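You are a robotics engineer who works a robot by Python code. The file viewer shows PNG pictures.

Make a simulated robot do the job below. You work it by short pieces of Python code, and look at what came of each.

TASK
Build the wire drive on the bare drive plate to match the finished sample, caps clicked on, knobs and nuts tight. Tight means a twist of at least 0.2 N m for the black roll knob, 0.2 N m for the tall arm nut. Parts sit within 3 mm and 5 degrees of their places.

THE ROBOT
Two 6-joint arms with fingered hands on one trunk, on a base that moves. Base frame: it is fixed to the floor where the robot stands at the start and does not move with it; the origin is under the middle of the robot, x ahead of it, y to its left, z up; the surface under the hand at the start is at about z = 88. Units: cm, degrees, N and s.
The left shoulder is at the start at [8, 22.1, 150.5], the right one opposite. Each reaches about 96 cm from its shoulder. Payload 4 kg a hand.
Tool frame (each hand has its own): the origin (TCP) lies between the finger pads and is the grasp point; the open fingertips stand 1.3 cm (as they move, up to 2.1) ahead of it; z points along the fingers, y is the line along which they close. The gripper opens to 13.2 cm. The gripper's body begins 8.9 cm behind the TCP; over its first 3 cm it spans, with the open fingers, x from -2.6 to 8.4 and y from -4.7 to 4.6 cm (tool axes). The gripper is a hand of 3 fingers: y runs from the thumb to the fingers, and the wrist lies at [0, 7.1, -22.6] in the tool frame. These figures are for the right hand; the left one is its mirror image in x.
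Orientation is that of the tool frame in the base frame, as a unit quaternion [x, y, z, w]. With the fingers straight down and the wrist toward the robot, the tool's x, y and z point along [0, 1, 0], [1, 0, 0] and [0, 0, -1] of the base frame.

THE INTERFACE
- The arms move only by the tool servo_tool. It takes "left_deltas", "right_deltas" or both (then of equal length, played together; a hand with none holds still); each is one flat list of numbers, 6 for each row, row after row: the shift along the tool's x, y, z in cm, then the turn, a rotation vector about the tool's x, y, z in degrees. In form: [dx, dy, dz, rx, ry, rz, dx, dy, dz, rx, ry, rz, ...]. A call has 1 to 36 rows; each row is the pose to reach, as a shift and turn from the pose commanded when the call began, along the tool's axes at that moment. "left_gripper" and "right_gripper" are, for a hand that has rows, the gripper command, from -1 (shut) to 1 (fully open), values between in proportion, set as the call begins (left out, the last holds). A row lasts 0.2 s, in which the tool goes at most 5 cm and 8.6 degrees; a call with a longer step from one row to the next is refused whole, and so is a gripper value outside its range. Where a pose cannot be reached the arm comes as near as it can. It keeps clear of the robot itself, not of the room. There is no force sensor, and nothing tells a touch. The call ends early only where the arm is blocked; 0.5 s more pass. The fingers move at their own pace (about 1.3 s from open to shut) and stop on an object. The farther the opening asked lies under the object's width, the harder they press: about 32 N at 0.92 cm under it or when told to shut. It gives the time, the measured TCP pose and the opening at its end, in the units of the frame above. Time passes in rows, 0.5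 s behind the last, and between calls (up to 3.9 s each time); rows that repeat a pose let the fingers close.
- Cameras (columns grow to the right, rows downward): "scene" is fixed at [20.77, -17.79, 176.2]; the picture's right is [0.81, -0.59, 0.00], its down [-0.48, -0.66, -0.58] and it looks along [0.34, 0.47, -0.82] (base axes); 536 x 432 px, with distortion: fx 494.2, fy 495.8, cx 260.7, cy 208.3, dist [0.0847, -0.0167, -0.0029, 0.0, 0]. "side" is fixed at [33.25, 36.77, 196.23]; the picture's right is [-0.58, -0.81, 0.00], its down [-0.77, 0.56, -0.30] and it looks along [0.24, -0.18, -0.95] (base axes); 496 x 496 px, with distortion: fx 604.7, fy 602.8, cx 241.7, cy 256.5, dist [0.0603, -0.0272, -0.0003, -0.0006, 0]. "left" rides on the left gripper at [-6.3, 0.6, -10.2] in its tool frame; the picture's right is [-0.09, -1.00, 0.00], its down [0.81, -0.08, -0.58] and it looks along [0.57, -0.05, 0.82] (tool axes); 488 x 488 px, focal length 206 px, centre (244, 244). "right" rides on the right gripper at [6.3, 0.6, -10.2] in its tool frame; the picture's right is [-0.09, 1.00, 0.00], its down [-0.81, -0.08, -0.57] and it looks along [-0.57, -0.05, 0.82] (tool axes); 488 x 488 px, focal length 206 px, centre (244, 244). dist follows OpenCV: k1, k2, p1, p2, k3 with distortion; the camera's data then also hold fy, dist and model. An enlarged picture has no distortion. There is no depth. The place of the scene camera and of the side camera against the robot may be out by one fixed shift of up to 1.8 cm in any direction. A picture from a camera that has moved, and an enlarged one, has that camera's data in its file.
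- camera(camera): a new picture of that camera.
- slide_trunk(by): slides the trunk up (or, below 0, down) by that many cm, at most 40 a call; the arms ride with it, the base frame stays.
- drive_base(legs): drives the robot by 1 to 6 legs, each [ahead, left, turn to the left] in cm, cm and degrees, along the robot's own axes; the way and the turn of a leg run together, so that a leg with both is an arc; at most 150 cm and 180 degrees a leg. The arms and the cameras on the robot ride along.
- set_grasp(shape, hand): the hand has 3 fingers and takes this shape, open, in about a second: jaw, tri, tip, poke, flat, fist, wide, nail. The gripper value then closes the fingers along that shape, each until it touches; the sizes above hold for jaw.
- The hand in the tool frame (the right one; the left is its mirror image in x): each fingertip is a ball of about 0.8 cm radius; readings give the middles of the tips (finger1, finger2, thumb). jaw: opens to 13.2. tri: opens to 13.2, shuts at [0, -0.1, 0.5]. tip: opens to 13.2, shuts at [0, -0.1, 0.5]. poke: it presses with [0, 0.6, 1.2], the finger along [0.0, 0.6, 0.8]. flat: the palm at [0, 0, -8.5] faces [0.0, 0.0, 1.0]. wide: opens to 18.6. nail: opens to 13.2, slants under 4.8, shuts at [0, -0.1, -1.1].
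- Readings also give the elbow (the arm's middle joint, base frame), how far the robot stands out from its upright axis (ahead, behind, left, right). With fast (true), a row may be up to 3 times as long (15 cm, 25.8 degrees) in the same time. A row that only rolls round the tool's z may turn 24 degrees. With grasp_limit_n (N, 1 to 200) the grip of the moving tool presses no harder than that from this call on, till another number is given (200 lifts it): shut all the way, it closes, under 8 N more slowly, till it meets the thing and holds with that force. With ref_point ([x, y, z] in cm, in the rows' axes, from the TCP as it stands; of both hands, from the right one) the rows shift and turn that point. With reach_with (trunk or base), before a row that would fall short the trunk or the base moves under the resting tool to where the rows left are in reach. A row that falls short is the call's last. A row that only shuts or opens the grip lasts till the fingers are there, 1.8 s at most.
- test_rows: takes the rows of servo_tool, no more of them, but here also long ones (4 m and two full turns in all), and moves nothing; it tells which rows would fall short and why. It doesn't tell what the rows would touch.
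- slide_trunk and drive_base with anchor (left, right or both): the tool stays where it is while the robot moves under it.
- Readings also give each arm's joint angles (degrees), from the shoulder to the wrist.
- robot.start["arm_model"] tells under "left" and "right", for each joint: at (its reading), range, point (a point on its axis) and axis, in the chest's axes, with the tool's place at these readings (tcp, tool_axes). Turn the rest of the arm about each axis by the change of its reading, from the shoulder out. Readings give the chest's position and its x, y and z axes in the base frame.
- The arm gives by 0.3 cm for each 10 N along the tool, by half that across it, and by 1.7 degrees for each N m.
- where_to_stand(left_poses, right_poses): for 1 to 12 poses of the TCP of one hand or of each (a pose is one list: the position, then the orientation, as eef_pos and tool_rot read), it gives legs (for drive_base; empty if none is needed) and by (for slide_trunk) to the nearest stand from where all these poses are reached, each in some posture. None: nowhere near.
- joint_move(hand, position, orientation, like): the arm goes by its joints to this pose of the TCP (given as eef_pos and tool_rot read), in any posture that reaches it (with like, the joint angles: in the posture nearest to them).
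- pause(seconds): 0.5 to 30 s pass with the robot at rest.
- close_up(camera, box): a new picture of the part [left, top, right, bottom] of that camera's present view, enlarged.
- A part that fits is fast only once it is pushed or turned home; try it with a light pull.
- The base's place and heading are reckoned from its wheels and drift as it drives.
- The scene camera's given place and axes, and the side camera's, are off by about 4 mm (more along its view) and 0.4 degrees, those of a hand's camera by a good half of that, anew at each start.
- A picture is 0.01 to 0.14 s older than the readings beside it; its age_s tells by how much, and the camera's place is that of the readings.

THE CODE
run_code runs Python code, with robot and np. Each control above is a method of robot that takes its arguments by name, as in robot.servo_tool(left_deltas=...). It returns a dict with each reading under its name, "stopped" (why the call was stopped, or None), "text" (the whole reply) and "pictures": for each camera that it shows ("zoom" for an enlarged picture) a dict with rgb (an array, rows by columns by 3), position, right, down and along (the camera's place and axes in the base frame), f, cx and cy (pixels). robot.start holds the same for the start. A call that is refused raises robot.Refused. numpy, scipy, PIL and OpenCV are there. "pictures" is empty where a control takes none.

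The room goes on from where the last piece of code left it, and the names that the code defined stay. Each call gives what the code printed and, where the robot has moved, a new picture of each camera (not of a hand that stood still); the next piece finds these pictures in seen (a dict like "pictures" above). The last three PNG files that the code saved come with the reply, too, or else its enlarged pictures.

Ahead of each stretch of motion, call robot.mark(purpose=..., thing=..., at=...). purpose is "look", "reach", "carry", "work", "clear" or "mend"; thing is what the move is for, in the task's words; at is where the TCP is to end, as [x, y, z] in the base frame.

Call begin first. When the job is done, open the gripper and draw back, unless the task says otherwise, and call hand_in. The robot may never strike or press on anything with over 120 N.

Request:
begin()

```text
The code runs in /workdir/runs/start0.
clock: 0.0
left_eef_pos: [43.15, 78.37, 110.3]
left_tool_rot: [0.708, 0.706, -0.002, 0.0]
left_width: 13.19
left_shape: jaw
left_fingertips: [[-1.25, 7.41, 0.49], [1.14, 7.45, 0.5], [-0.09, -7.46, 0.34]]
left_joint angles: [53.3, 69.3, 0.0, 14.2, -32.5, -107.1, -56.4]
left_elbow: [29.63, 51.44, 141.0]
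right_eef_pos: [66.6, -14.42, 98.58]
right_tool_rot: [0.708, 0.707, -0.002, 0.0]
right_width: 13.17
right_shape: jaw
right_fingertips: [[1.18, 7.33, 0.53], [-1.19, 7.37, 0.56], [-0.03, -7.47, 0.34]]
right_joint angles: [-6.5, 57.1, 0.0, 18.8, 4.7, -115.6, 7.0]
right_elbow: [41.19, -18.27, 133.28]
trunk travel left (down, up): [-75.8, 8.2]
robot x, y, heading: [-0.16, 0.09, 0.0]
stands out: [79.6, 29.0, 83.8, 29.7]
chest position: [0.5, 0.34, 150.4]
chest axes: [[1.0, 0.0, -0.0035], [0.0, 1.0, -0.0019], [0.0035, 0.0019, 1.0]]
at 0 s; pictures: scene, right, left, side
```

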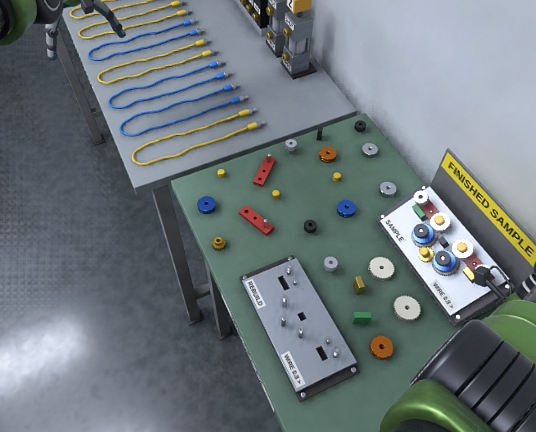

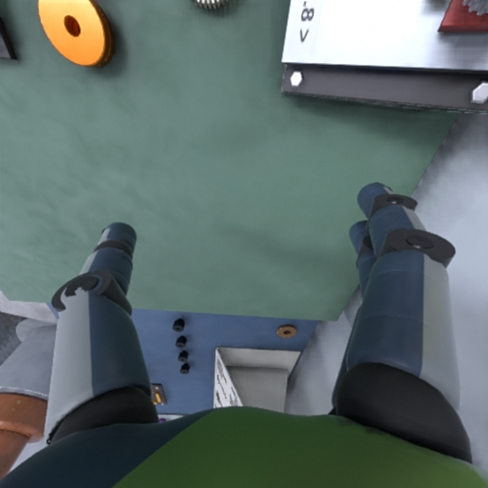

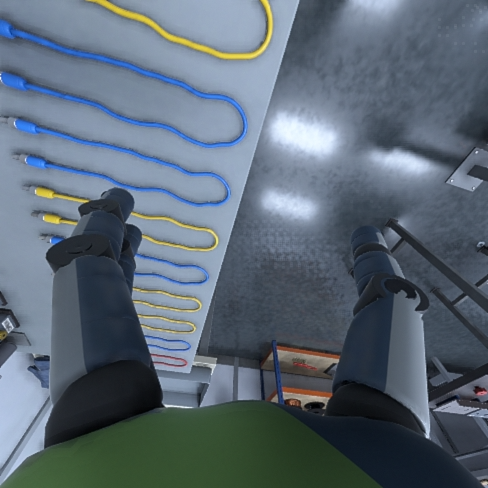

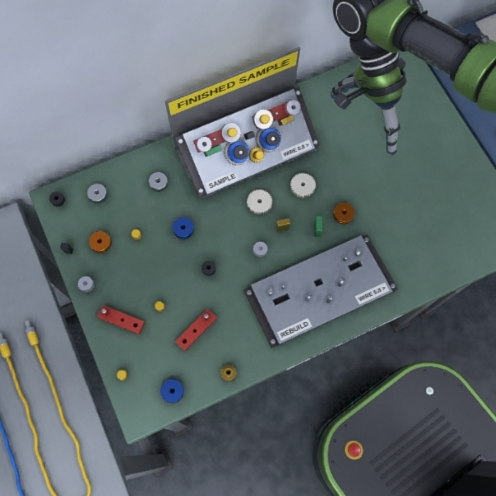

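```python
import numpy as np, cv2, json
from PIL import Image
print(robot.start.keys())
for k,v in robot.start['pictures'].items():
    print(k,{a:(b if a!='rgb' else b.shape) for a,b in v.items()})
print(robot.start['arm_model'])
def save(p,name,scale=1):
    im=Image.fromarray(np.asarray(p['rgb']).astype(np.uint8))
    if scale!=1: im=im.resize((int(im.width*scale),int(im.height*scale)),Image.LANCZOS)
    im.save(name)
r=robot.close_up(camera='side',box=[165,60,335,230]); z_side_sample=r['pictures']['zoom']; save(z_side_sample,'a.png')
print({a:(b if a!='rgb' else b.shape) for a,b in z_side_sample.items()})
r=robot.close_up(camera='scene',box=[375,165,535,325]); z_scene_sample=r['pictures']['zoom']; save(z_scene_sample,'b.png')
r=robot.close_up(camera='side',box=[235,205,405,375]); z_side_plate=r['pictures']['zoom']; save(z_side_plate,'c.png')
```

```text
dict_keys(['stopped', 'text', 'clock', 'left_eef_pos', 'left_tool_rot', 'left_width', 'left_shape', 'left_fingertips', 'left_joint angles', 'left_elbow', 'right_eef_pos', 'right_tool_rot', 'right_width', 'right_shape', 'right_fingertips', 'right_joint angles', 'right_elbow', 'trunk travel left (down, up)', 'robot x, y, heading', 'stands out', 'chest position', 'chest axes', 'pictures', 'arm_model'])
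scene {'position': array([ 20.77, -17.79, 176.2 ]), 'right': array([ 0.8082, -0.589 ,  0.    ]), 'down': array([-0.4808, -0.6598, -0.5775]), 'along': array([ 0.3401,  0.4667, -0.8164]), 'f': 494.2, 'cx': 260.7, 'cy': 208.3, 'fy': 495.8, 'dist': array([ 0.0847, -0.0167, -0.0029,  0.    ,  0.    ]), 'model': 'radial', 'age_s': 0.095, 'rgb': (432, 536, 3)}
right {'position': array([ 67.37,  -8.05, 108.66]), 'right': array([ 0.9957, -0.093 , -0.0017]), 'down': array([-0.075 , -0.8141,  0.5757]), 'along': array([-0.0549, -0.5731, -0.8177]), 'f': 206.3, 'cx': 244.0, 'cy': 244.0, 'age_s': 0.094, 'rgb': (488, 488, 3)}
left {'position': array([ 43.76,  72.11, 120.53]), 'right': array([-0.9956, -0.0935,  0.0019]), 'down': array([-0.0755,  0.8155,  0.5738]), 'along': array([-0.0552,  0.5711, -0.819 ]), 'f': 206.3, 'cx': 244.0, 'cy': 244.0, 'age_s': 0.102, 'rgb': (488, 488, 3)}
side {'position': array([ 33.25,  36.77, 196.23]), 'right': array([-0.5834, -0.8122,  0.    ]), 'down': array([-0.7744,  0.5562, -0.3015]), 'along': array([ 0.2449, -0.1759, -0.9535]), 'f': 604.7, 'cx': 241.7, 'cy': 256.5, 'fy': 602.8, 'dist': array([ 0.0603, -0.0272, -0.0003, -0.0006,  0.    ]), 'model': 'radial', 'age_s': 0.084, 'rgb': (496, 496, 3)}
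{'left': {'at': [53.28, 69.34, 0.0, 14.22, -32.54, -107.13, -56.44], 'range': [[-107.0, 107.0], [-66.0, 124.0], [0.0, 0.0], [2.0, 147.0], [-164.0, 164.0], [-115.0, 115.0], [-172.0, 172.0]], 'point': [[7.44, 21.78, 10.44], [7.48, 21.8, 0.08], [13.78, 30.24, -3.85], [29.29, 51.01, -9.46], [35.55, 59.4, -14.42], [49.38, 77.93, -16.95], [44.91, 77.94, -22.34]], 'axis': [[-0.0035, -0.0019, 1.0], [0.8016, -0.5979, 0.0017], [0.0, 0.0, 0.0], [0.8016, -0.5979, 0.0017], [-0.5945, -0.7967, 0.1085], [0.6416, -0.5514, -0.5333], [0.6383, -0.0018, 0.7698]], 'slides': [False, False, False, False, False, False, False], 'tcp': [42.44, 77.98, -39.55], 'tool_axes': [[-0.0001, 1.0, 0.0025], [1.0, 0.0001, 0.0059], [0.0059, 0.0025, -1.0]]}, 'right': {'at': [-6.53, 57.1, 0.0, 18.84, 4.68, -115.57, 7.01], 'range': [[-107.0, 107.0], [-66.0, 124.0], [0.0, 0.0], [2.0, 147.0], [-164.0, 164.0], [-115.0, 115.0], [-172.0, 172.0]], 'point': [[7.44, -22.39, 10.36], [7.48, -22.37, 0.0], [16.88, -21.28, -6.08], [40.86, -18.52, -17.06], [50.52, -17.41, -23.37], [72.95, -14.84, -28.94], [68.48, -14.82, -34.32]], 'axis': [[0.0035, 0.0019, -1.0], [0.1137, -0.9935, -0.0015], [0.0, 0.0, 0.0], [0.1137, -0.9935, -0.0015], [0.9646, 0.1107, -0.2395], [0.0939, -0.9923, -0.0807], [-0.6388, 0.0021, -0.7694]], 'slides': [False, False, False, False, False, False, False], 'tcp': [66.0, -14.77, -51.54], 'tool_axes': [[0.0, 1.0, 0.0028], [1.0, 0.0, 0.0052], [0.0052, 0.0028, -1.0]]}}
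{'position': array([ 33.25,  36.77, 196.23]), 'right': array([-0.5834, -0.8122,  0.    ]), 'down': array([-0.7744,  0.5562, -0.3015]), 'along': array([ 0.2449, -0.1759, -0.9535]), 'f': 1766.6, 'cx': 223.7, 'cy': 572.8, 'age_s': 0.084, 'rgb': (496, 496, 3)}
at 0 s; pictures: a.png, b.png, c.png
```

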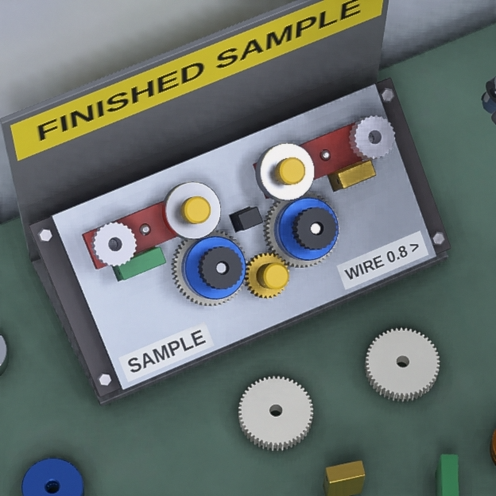

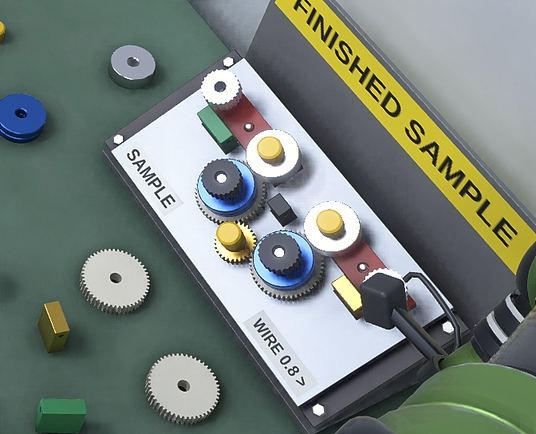

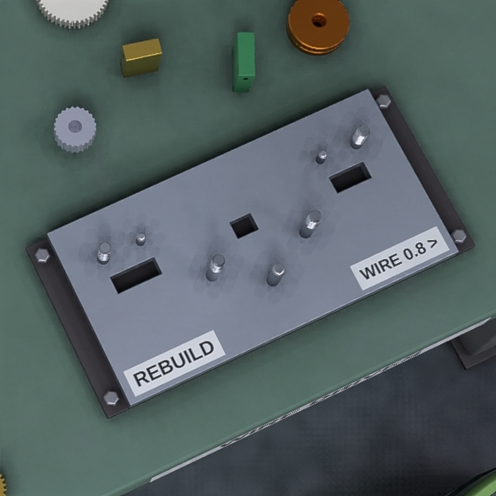

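```python
Z={}
def zoom(cam,box,name,scale=2):
    r=robot.close_up(camera=cam,box=box); p=r['pictures']['zoom']; Z[name]=p; save(p,name+'.png',scale); return p
zoom('side',[190,100,270,180],'s1')
zoom('side',[240,85,320,165],'s2')
zoom('scene',[400,180,490,270],'s3')
```

```text
at 0 s; pictures: s1.png, s2.png, s3.png
```

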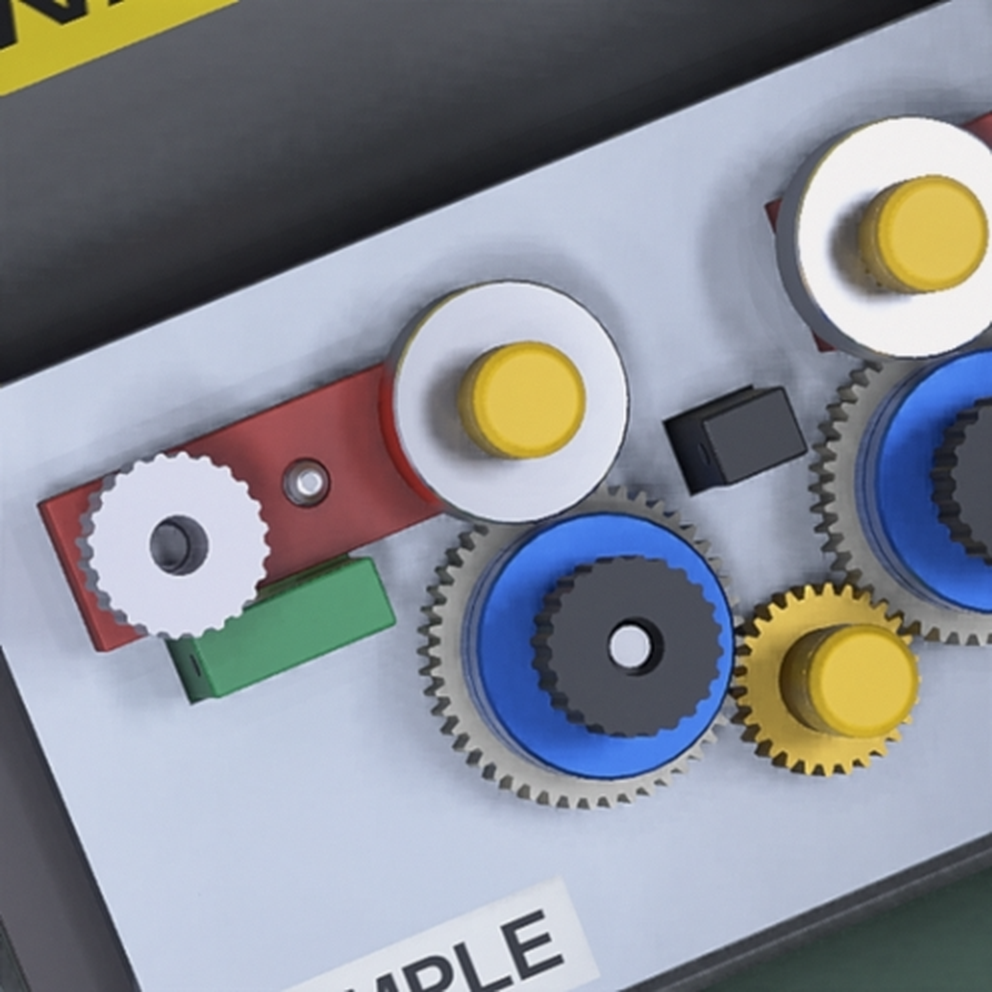

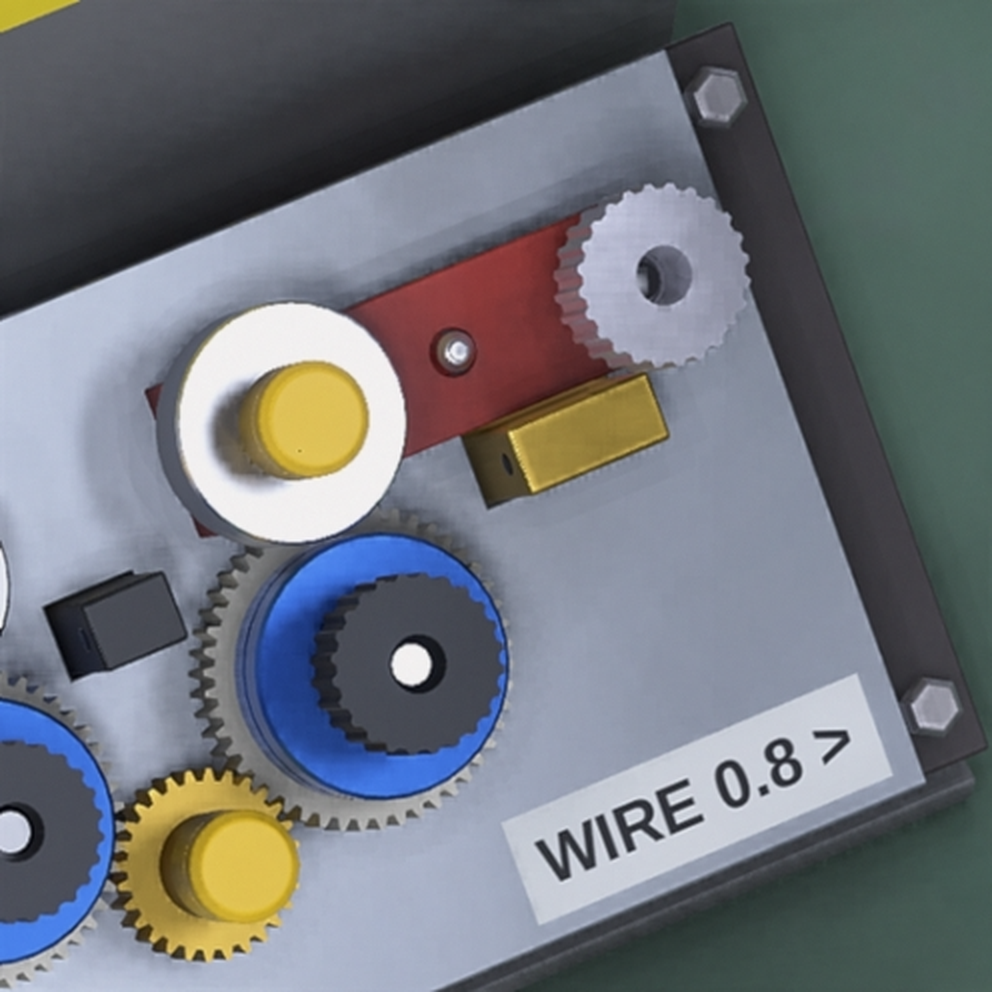

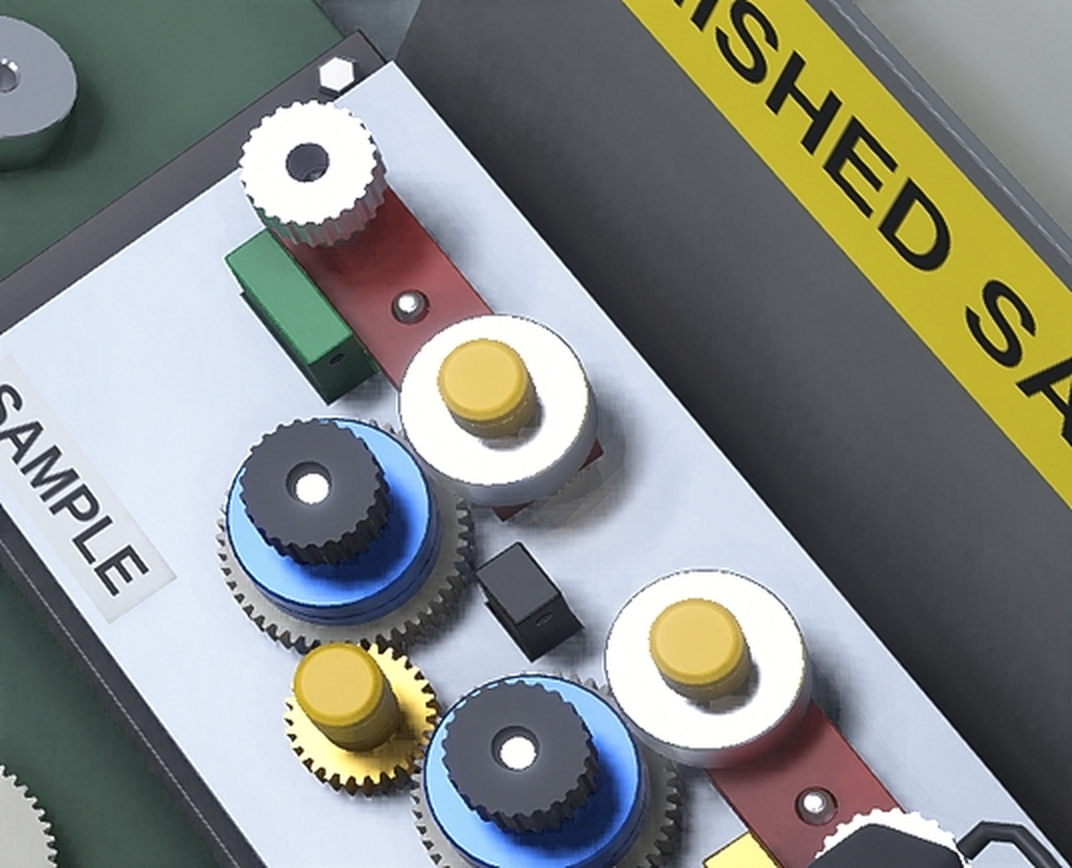

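```python
zoom('side',[35,165,205,335],'p1')
zoom('side',[85,260,255,430],'p2')
zoom('scene',[185,110,405,290],'p3')
```

```text
at 0 s; pictures: p1.png, p2.png, p3.png
```

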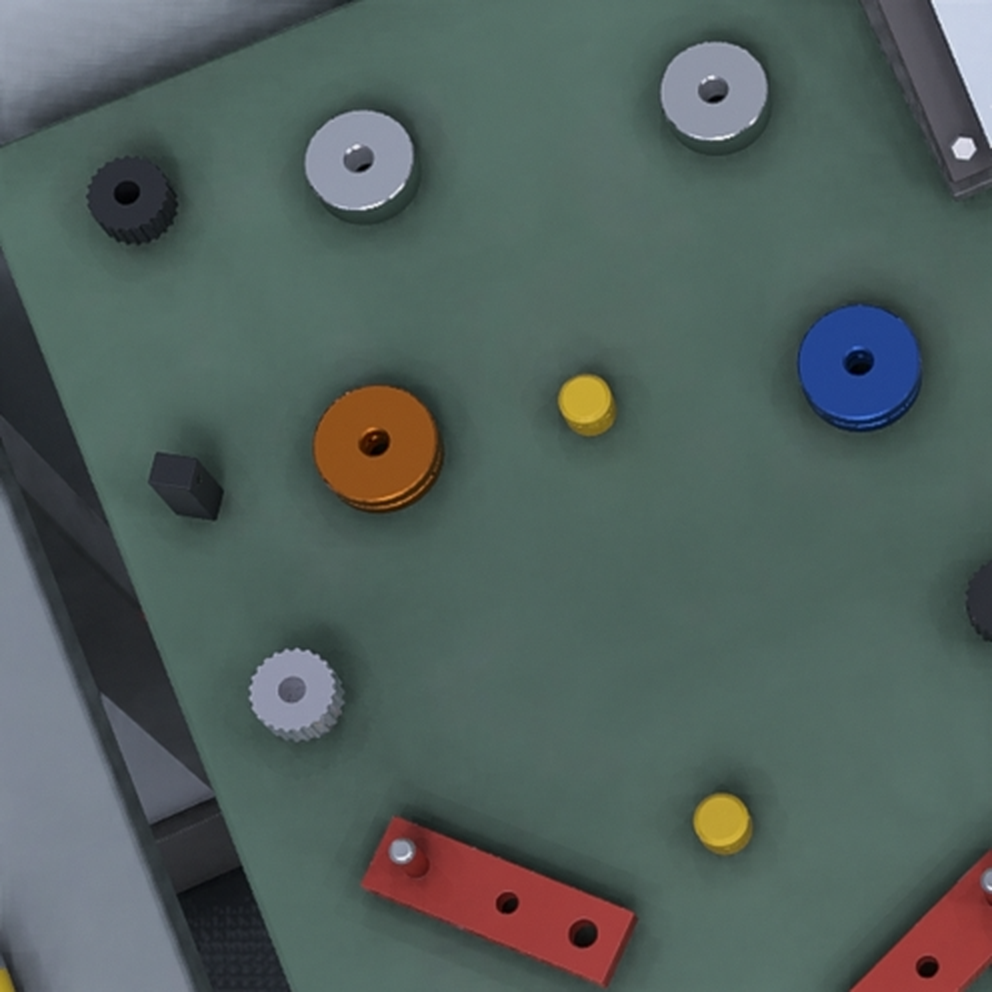

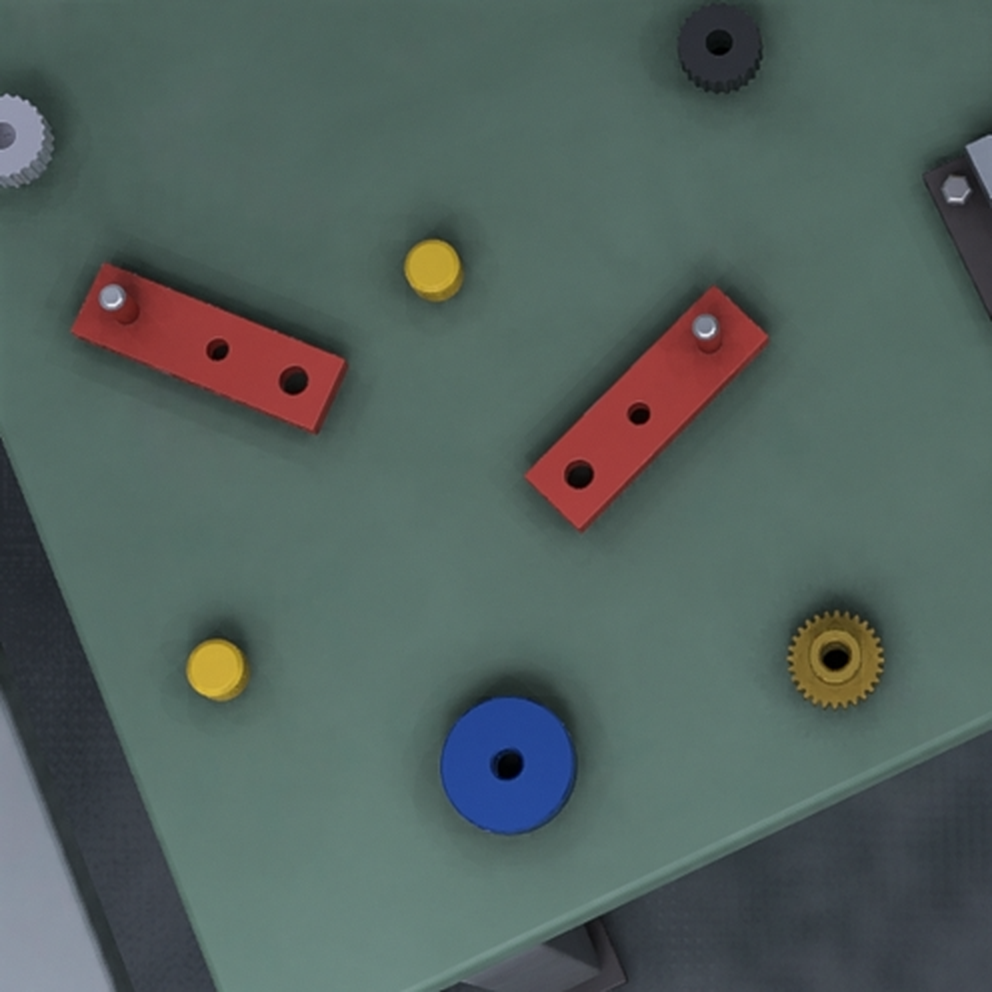

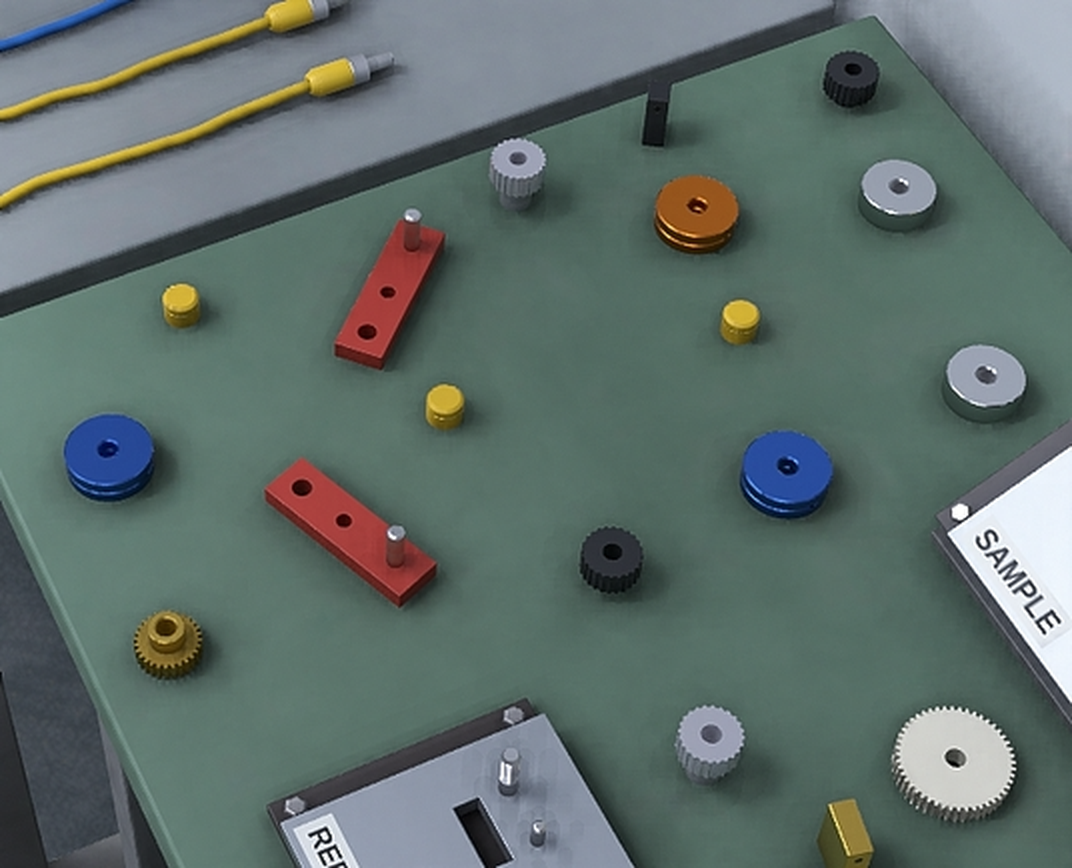

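```python
zoom('scene',[235,250,385,400],'q1')
zoom('side',[245,255,335,345],'q2')
zoom('side',[310,225,400,315],'q3')
```

```text
at 0 s; pictures: q1.png, q2.png, q3.png
```

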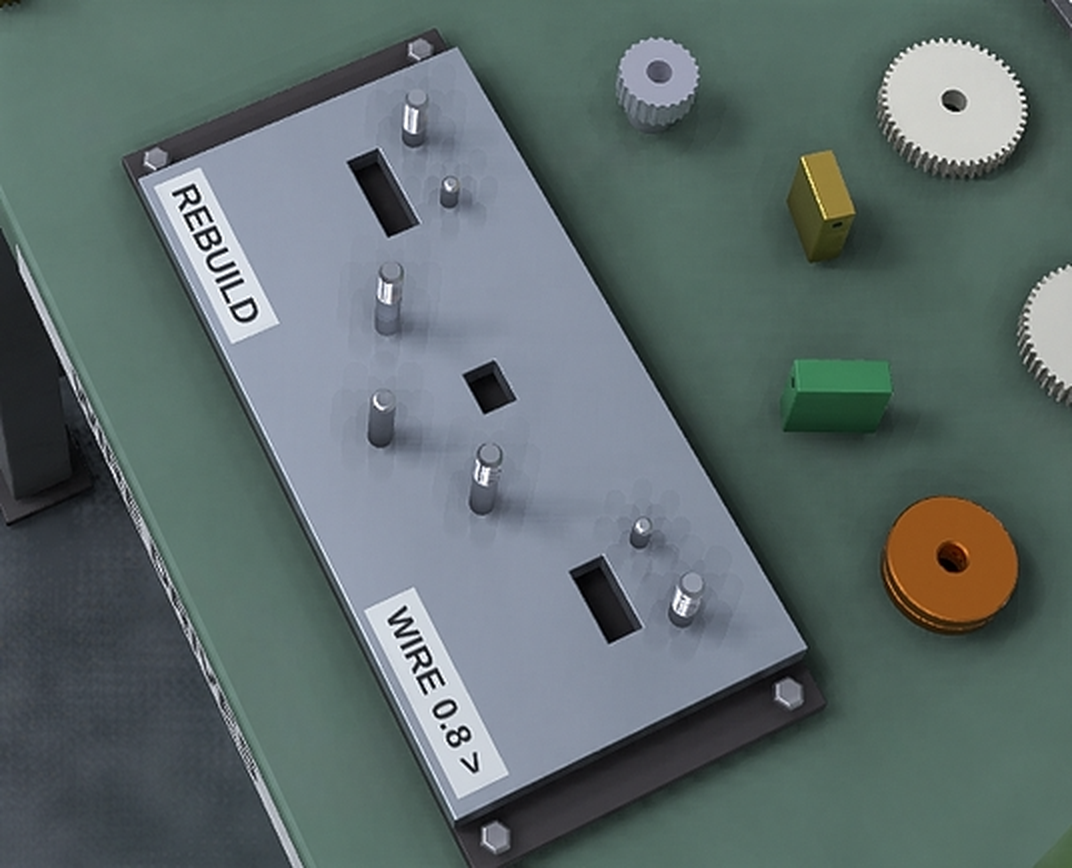

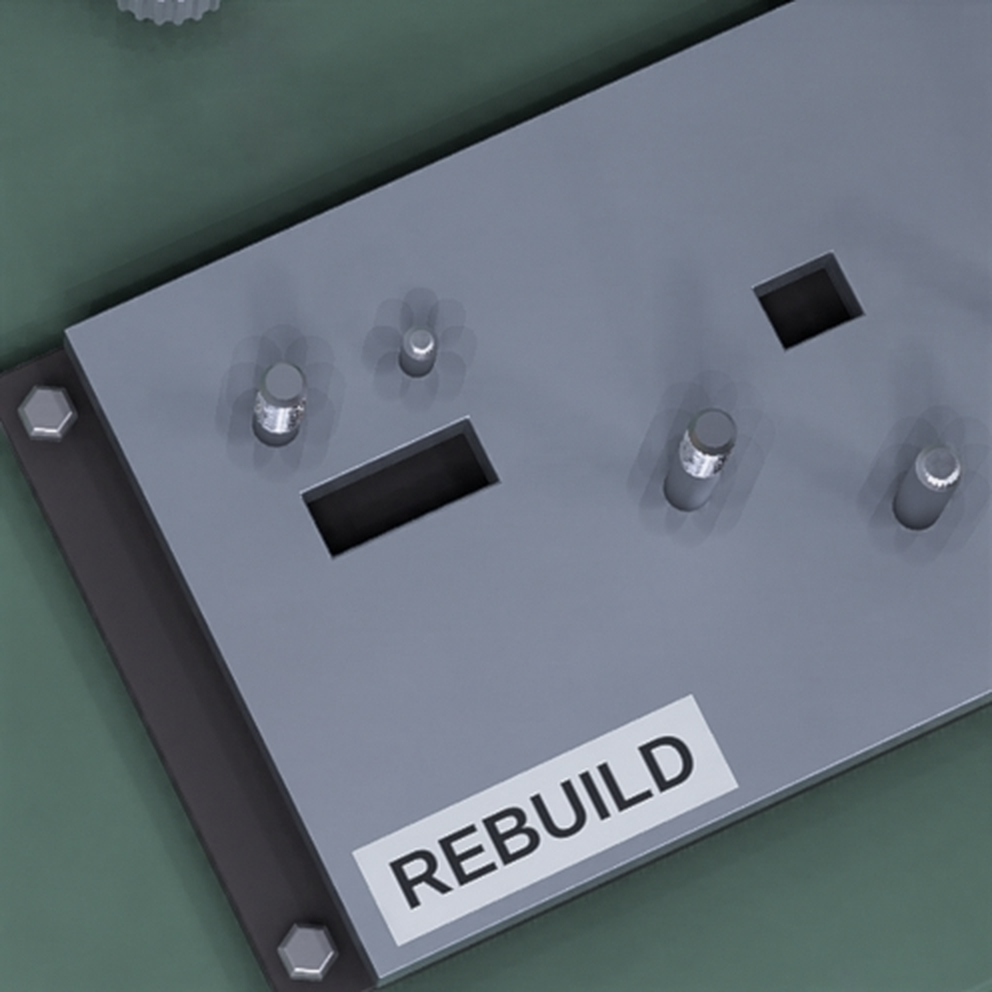

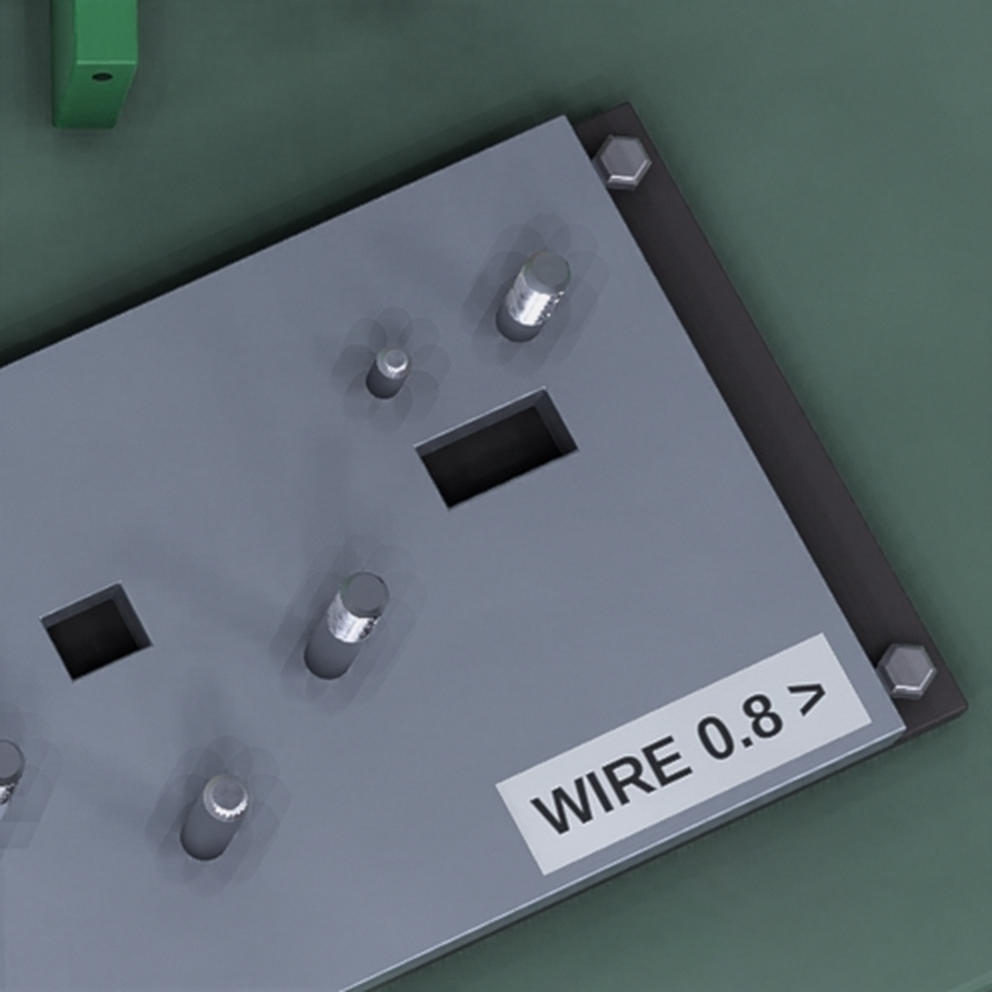

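```python
zoom('scene',[315,250,430,365],'r1')
zoom('side',[240,160,365,285],'r2')
zoom('scene',[275,110,385,200],'r3')
```

```text
at 0 s; pictures: r1.png, r2.png, r3.png
```

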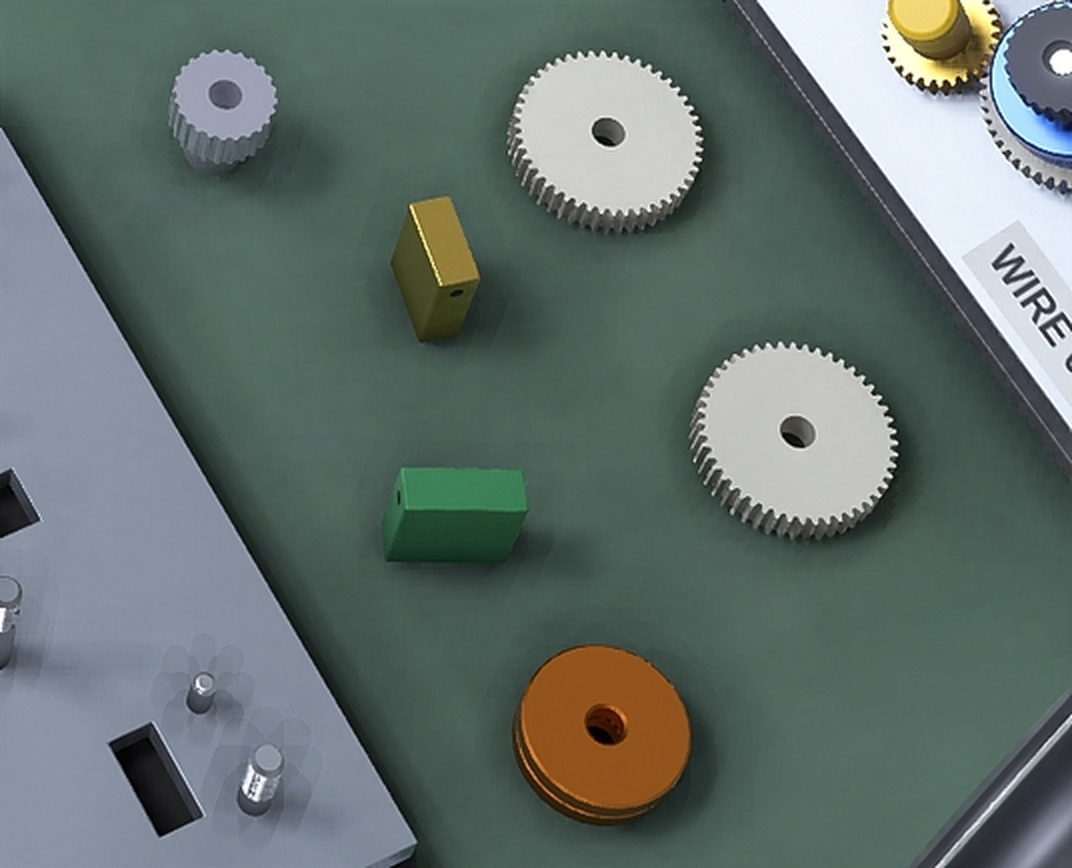

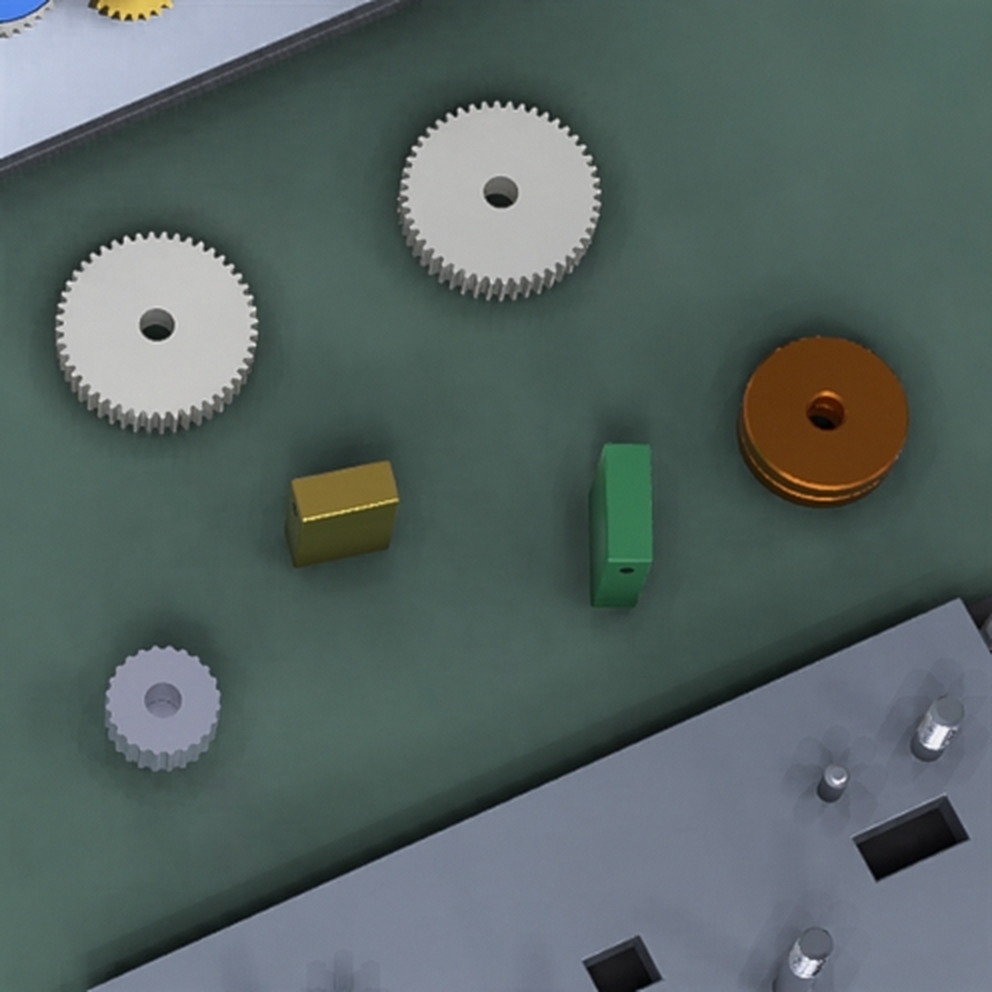

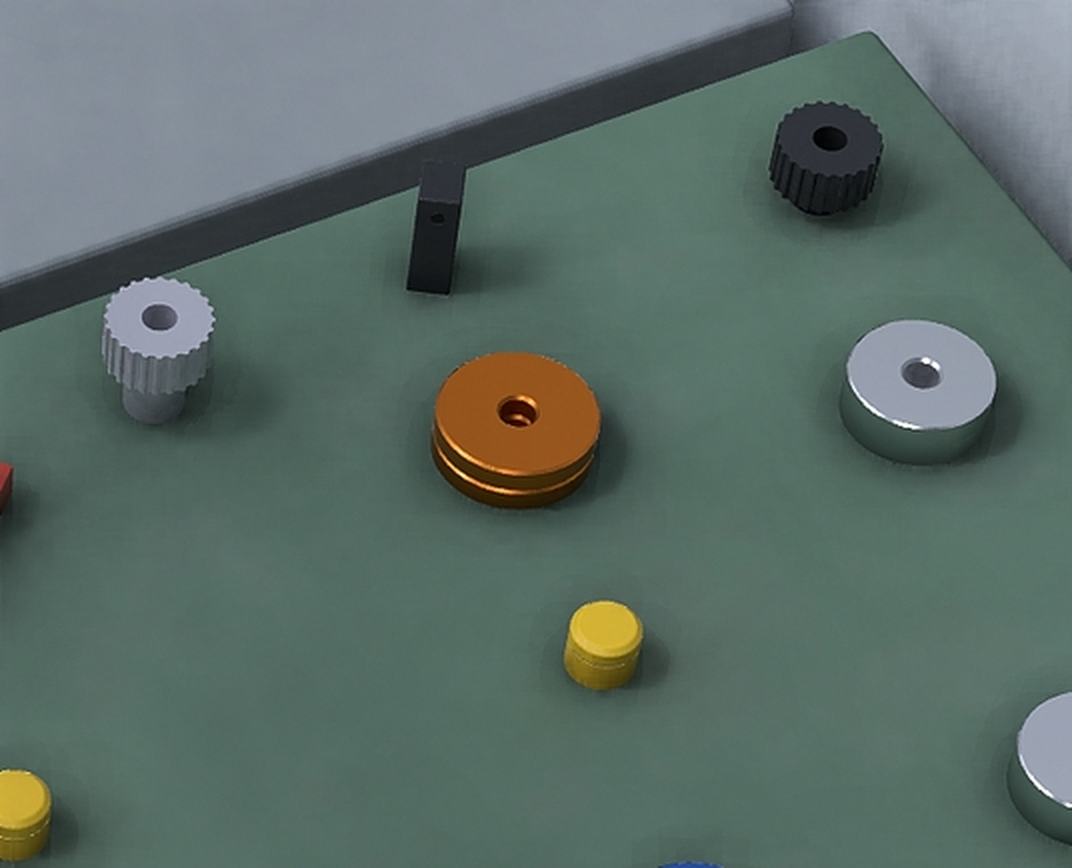

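```python
def ray(p,u,v):
    d=p['along']+p['right']*(u-p['cx'])/p['f']+p['down']*(v-p['cy'])/p.get('fy',p['f'])
    return np.array(p['position'],float),d/np.linalg.norm(d)
def proj(p,X):
    X=np.atleast_2d(X)-p['position']; z=X@p['along']
    return np.stack([p['cx']+p['f']*(X@p['right'])/z,p['cy']+p.get('fy',p['f'])*(X@p['down'])/z],1)
def tri(rays):
    A=np.zeros((3,3));b=np.zeros(3)
    for o,d in rays:
        M=np.eye(3)-np.outer(d,d);A+=M;b+=M@o
    X=np.linalg.solve(A,b)
    return X,[np.linalg.norm(np.cross(X-o,d)) for o,d in rays]
def R2(n,u,v): return ray(Z[n],u/2,v/2)
def onz(r,z):
    o,d=r; return o+d*(z-o[2])/d[2]
pts={
'plateBL':[('q1',458,47),('q2',66,330)],
'plateFL':[('q1',139,180),('q2',380,978)],
'plateBR':[('q1',807,648),('q3',566,115)],
'plateFR':[('q1',456,821),('q3',906,729)],
'studL':[('q1',416,98),('q2',284,381)],
'pinL':[('q1',450,183),('q2',421,341)],
'shaftL':[('q1',391,271),('q2',713,428)],
'shaftP':[('q1',383,398),('q2',938,464)],
'shaftP2':[('q1',383,398),('q3',227,794)],
'shaftR':[('q1',489,454),('q3',365,593)],
'pinR':[('q1',643,524),('q3',394,359)],
'studR':[('q1',691,583),('q3',547,271)],
'gs1':[('q1',347,159),('q2',332,558)],
'gs2':[('q1',379,148),('q2',301,492)],
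'gs3':[('q1',420,225),('q2',469,417)],
'gs4':[('q1',388,238),('q2',500,483)],
'ks1':[('q1',463,373),('q2',786,351)],
'ks2':[('q1',496,360),('q2',752,287)],
'ks3':[('q1',517,401),('q2',833,251)],
'ks4':[('q1',483,415),('q2',865,315)],
'bs1':[('q1',569,570),('q3',449,509)],
'bs2':[('q1',604,555),('q3',414,446)],
'bs3':[('q1',642,629),('q3',545,387)],
'bs4':[('q1',608,644),('q3',579,450)],
'gear1':[('r1',608,131),('r2',157,324)],
'gear2':[('r1',798,431),('r2',501,192)],
'nut1':[('r1',225,94),('r2',163,699)],
'orange1':[('r1',606,723),('r2',826,410)],
'br1':[('r1',410,203),('r2',303,520)],
'br2':[('r1',448,196),('r2',292,480)],
'br3':[('r1',480,279),('r2',390,461)],
'br4':[('r1',441,287),('r2',399,499)],
'brb':[('r1',420,342),('r2',389,548)],
'gr1':[('r1',401,468),('r2',608,560)],
'gr2':[('r1',524,470),('r2',604,444)],
'gr3':[('r1',528,511),('r2',650,444)],
'gr4':[('r1',403,509),('r2',652,560)],
'grb':[('r1',386,560),('r2',636,606)],
'nut2':[('r3',160,317),('p1',292,689)],
'knob2':[('r3',829,138),('p1',127,192)],
'roller2':[('r3',921,373),('p1',359,158)],
'roller1':[('p3',986,374),('p1',713,89)],
'orange2':[('r3',518,411),('p1',374,441)],
'cap1':[('r3',605,627),('p1',585,399)],
'cap2':[('p3',445,399),('p2',433,266)],
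'cap3':[('p3',181,297),('p2',216,668)],
'blue1':[('p3',788,465),('p1',858,361)],
'blue2':[('p3',108,448),('p2',507,764)],
'knob1':[('p3',612,551),('p2',719,42)],
'pinion':[('p3',166,627),('p2',835,656)],
'arm1pin':[('p3',396,532),('p2',705,327)],
'arm1h1':[('p3',344,520),('p2',639,413)],
'arm1h2':[('p3',302,487),('p2',579,474)],
'arm2pin':[('p3',413,214),('p2',112,296)],
'arm2h1':[('p3',388,292),('p2',217,349)],
'arm2h2':[('p3',367,331),('p2',293,380)],
'blk1':[('r3',423,160),('p1',156,452)],
'blk2':[('r3',466,162),('p1',196,455)],
'blk3':[('r3',461,204),('p1',190,489)],
}
P={}
for k,v in pts.items():
    X,e=tri([R2(*a) for a in v]);P[k]=X;print(k,X.round(2),np.round(e,2))
```

```text
plateBL [55.91 18.5  87.73] [0.3 0.3]
plateFL [44.01 20.8  87.78] [0.26 0.26]
plateBR [51.55 -4.31 87.56] [0.25 0.25]
plateFR [39.66 -2.02 87.52] [0.21 0.21]
studL [52.48 16.61 90.6 ] [0.24 0.24]
pinL [52.   14.05 89.03] [0.25 0.25]
shaftL [47.58 11.7  91.84] [0.23 0.23]
shaftP [45.11  8.82 90.71] [0.22 0.22]
shaftP2 [45.1   8.81 90.75] [0.22 0.22]
shaftR [46.32  5.17 91.75] [0.22 0.22]
pinR [49.6   1.34 88.93] [0.23 0.23]
studR [49.09 -1.23 90.39] [0.23 0.23]
gs1 [50.11 17.25 87.89] [0.29 0.29]
gs2 [51.31 16.98 87.77] [0.27 0.27]
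gs3 [50.7  13.91 87.69] [0.25 0.25]
gs4 [49.51 14.16 87.7 ] [0.28 0.28]
ks1 [48.51  8.9  87.79] [0.28 0.28]
ks2 [49.73  8.65 87.66] [0.26 0.26]
ks3 [49.41  7.15 87.63] [0.24 0.24]
ks4 [48.21  7.41 87.68] [0.24 0.24]
bs1 [47.17  1.85 87.7 ] [0.25 0.25]
bs2 [48.4   1.6  87.59] [0.24 0.24]
bs3 [47.89 -0.89 87.54] [0.2 0.2]
bs4 [46.69 -0.63 87.61] [0.23 0.23]
gear1 [68.82  7.   86.99] [0.3 0.3]
gear2 [66.72 -2.08 86.9 ] [0.3 0.3]
nut1 [60.32 13.13 89.14] [0.28 0.28]
orange1 [57.29 -4.81 87.34] [0.25 0.25]
br1 [61.95  7.82 89.39] [0.29 0.29]
br2 [62.92  7.41 89.32] [0.28 0.28]
br3 [61.97  5.2  89.29] [0.3 0.3]
br4 [61.05  5.62 89.27] [0.27 0.27]
brb [61.02  5.64 86.04] [0.29 0.29]
gr1 [56.89  2.54 89.33] [0.26 0.26]
gr2 [59.33  0.76 89.21] [0.28 0.28]
gr3 [58.66 -0.11 89.28] [0.27 0.27]
gr4 [56.25  1.71 89.33] [0.22 0.22]
grb [56.27  1.69 86.09] [0.26 0.26]
nut2 [73.64 43.1  89.06] [0.36 0.36]
knob2 [91.99 38.71 87.86] [0.36 0.36]
roller2 [88.81 31.77 87.27] [0.34 0.34]
roller1 [83.95 20.72 87.33] [0.34 0.34]
orange2 [79.9  36.66 87.33] [0.34 0.34]
cap1 [77.12 30.25 87.31] [0.35 0.35]
cap2 [62.64 34.39 87.42] [0.33 0.33]
cap3 [56.05 46.62 87.53] [0.36 0.36]
blue1 [72.96 22.24 87.39] [0.34 0.34]
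blue2 [48.44 41.04 87.71] [0.32 0.32]
knob1 [63.2  22.97 88.15] [0.3 0.3]
pinion [45.21 31.19 88.24] [0.29 0.29]
arm1pin [55.61 28.7  89.41] [0.32 0.32]
arm1h1 [55.01 31.76 87.22] [0.3 0.3]
arm1h2 [54.52 34.35 87.22] [0.31 0.31]
arm2pin [67.12 42.99 89.41] [0.35 0.35]
arm2h1 [64.47 41.35 87.06] [0.34 0.34]
arm2h2 [62.22 39.95 87.16] [0.32 0.32]
blk1 [82.02 42.63 90.09] [0.08 0.08]
blk2 [81.46 41.39 90.98] [0.57 0.57]
blk3 [82.   42.17 88.4 ] [0.82 0.82]
at 0 s; pictures: none, as the robot has not moved
```

```python
zoom('side',[325,60,425,160],'h1')
zoom('scene',[20,0,140,80],'h2')
zoom('right',[0,0,488,488],'h3')
print(Z['h3']['f'],Z['h3']['cx'],Z['h3']['cy'])
import scipy; print(scipy.__version__, cv2.__version__)
try:
    import matplotlib; print(matplotlib.__version__)
except Exception as e: print(e)
print(robot.start['text'])
```

```text
206.3 244.0 244.0
1.16.1 4.12.0
No module named 'matplotlib'
clock: 0.0
left_eef_pos: [43.15, 78.37, 110.3]
left_tool_rot: [0.708, 0.706, -0.002, 0.0]
left_width: 13.19
left_shape: jaw
left_fingertips: [[-1.25, 7.41, 0.49], [1.14, 7.45, 0.5], [-0.09, -7.46, 0.34]]
left_joint angles: [53.3, 69.3, 0.0, 14.2, -32.5, -107.1, -56.4]
left_elbow: [29.63, 51.44, 141.0]
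right_eef_pos: [66.6, -14.42, 98.58]
right_tool_rot: [0.708, 0.707, -0.002, 0.0]
right_width: 13.17
right_shape: jaw
right_fingertips: [[1.18, 7.33, 0.53], [-1.19, 7.37, 0.56], [-0.03, -7.47, 0.34]]
right_joint angles: [-6.5, 57.1, 0.0, 18.8, 4.7, -115.6, 7.0]
right_elbow: [41.19, -18.27, 133.28]
trunk travel left (down, up): [-75.8, 8.2]
robot x, y, heading: [-0.16, 0.09, 0.0]
stands out: [79.6, 29.0, 83.8, 29.7]
chest position: [0.5, 0.34, 150.4]
chest axes: [[1.0, 0.0, -0.0035], [0.0, 1.0, -0.0019], [0.0035, 0.0019, 1.0]]
at 0 s; pictures: h1.png, h2.png, h3.png
```

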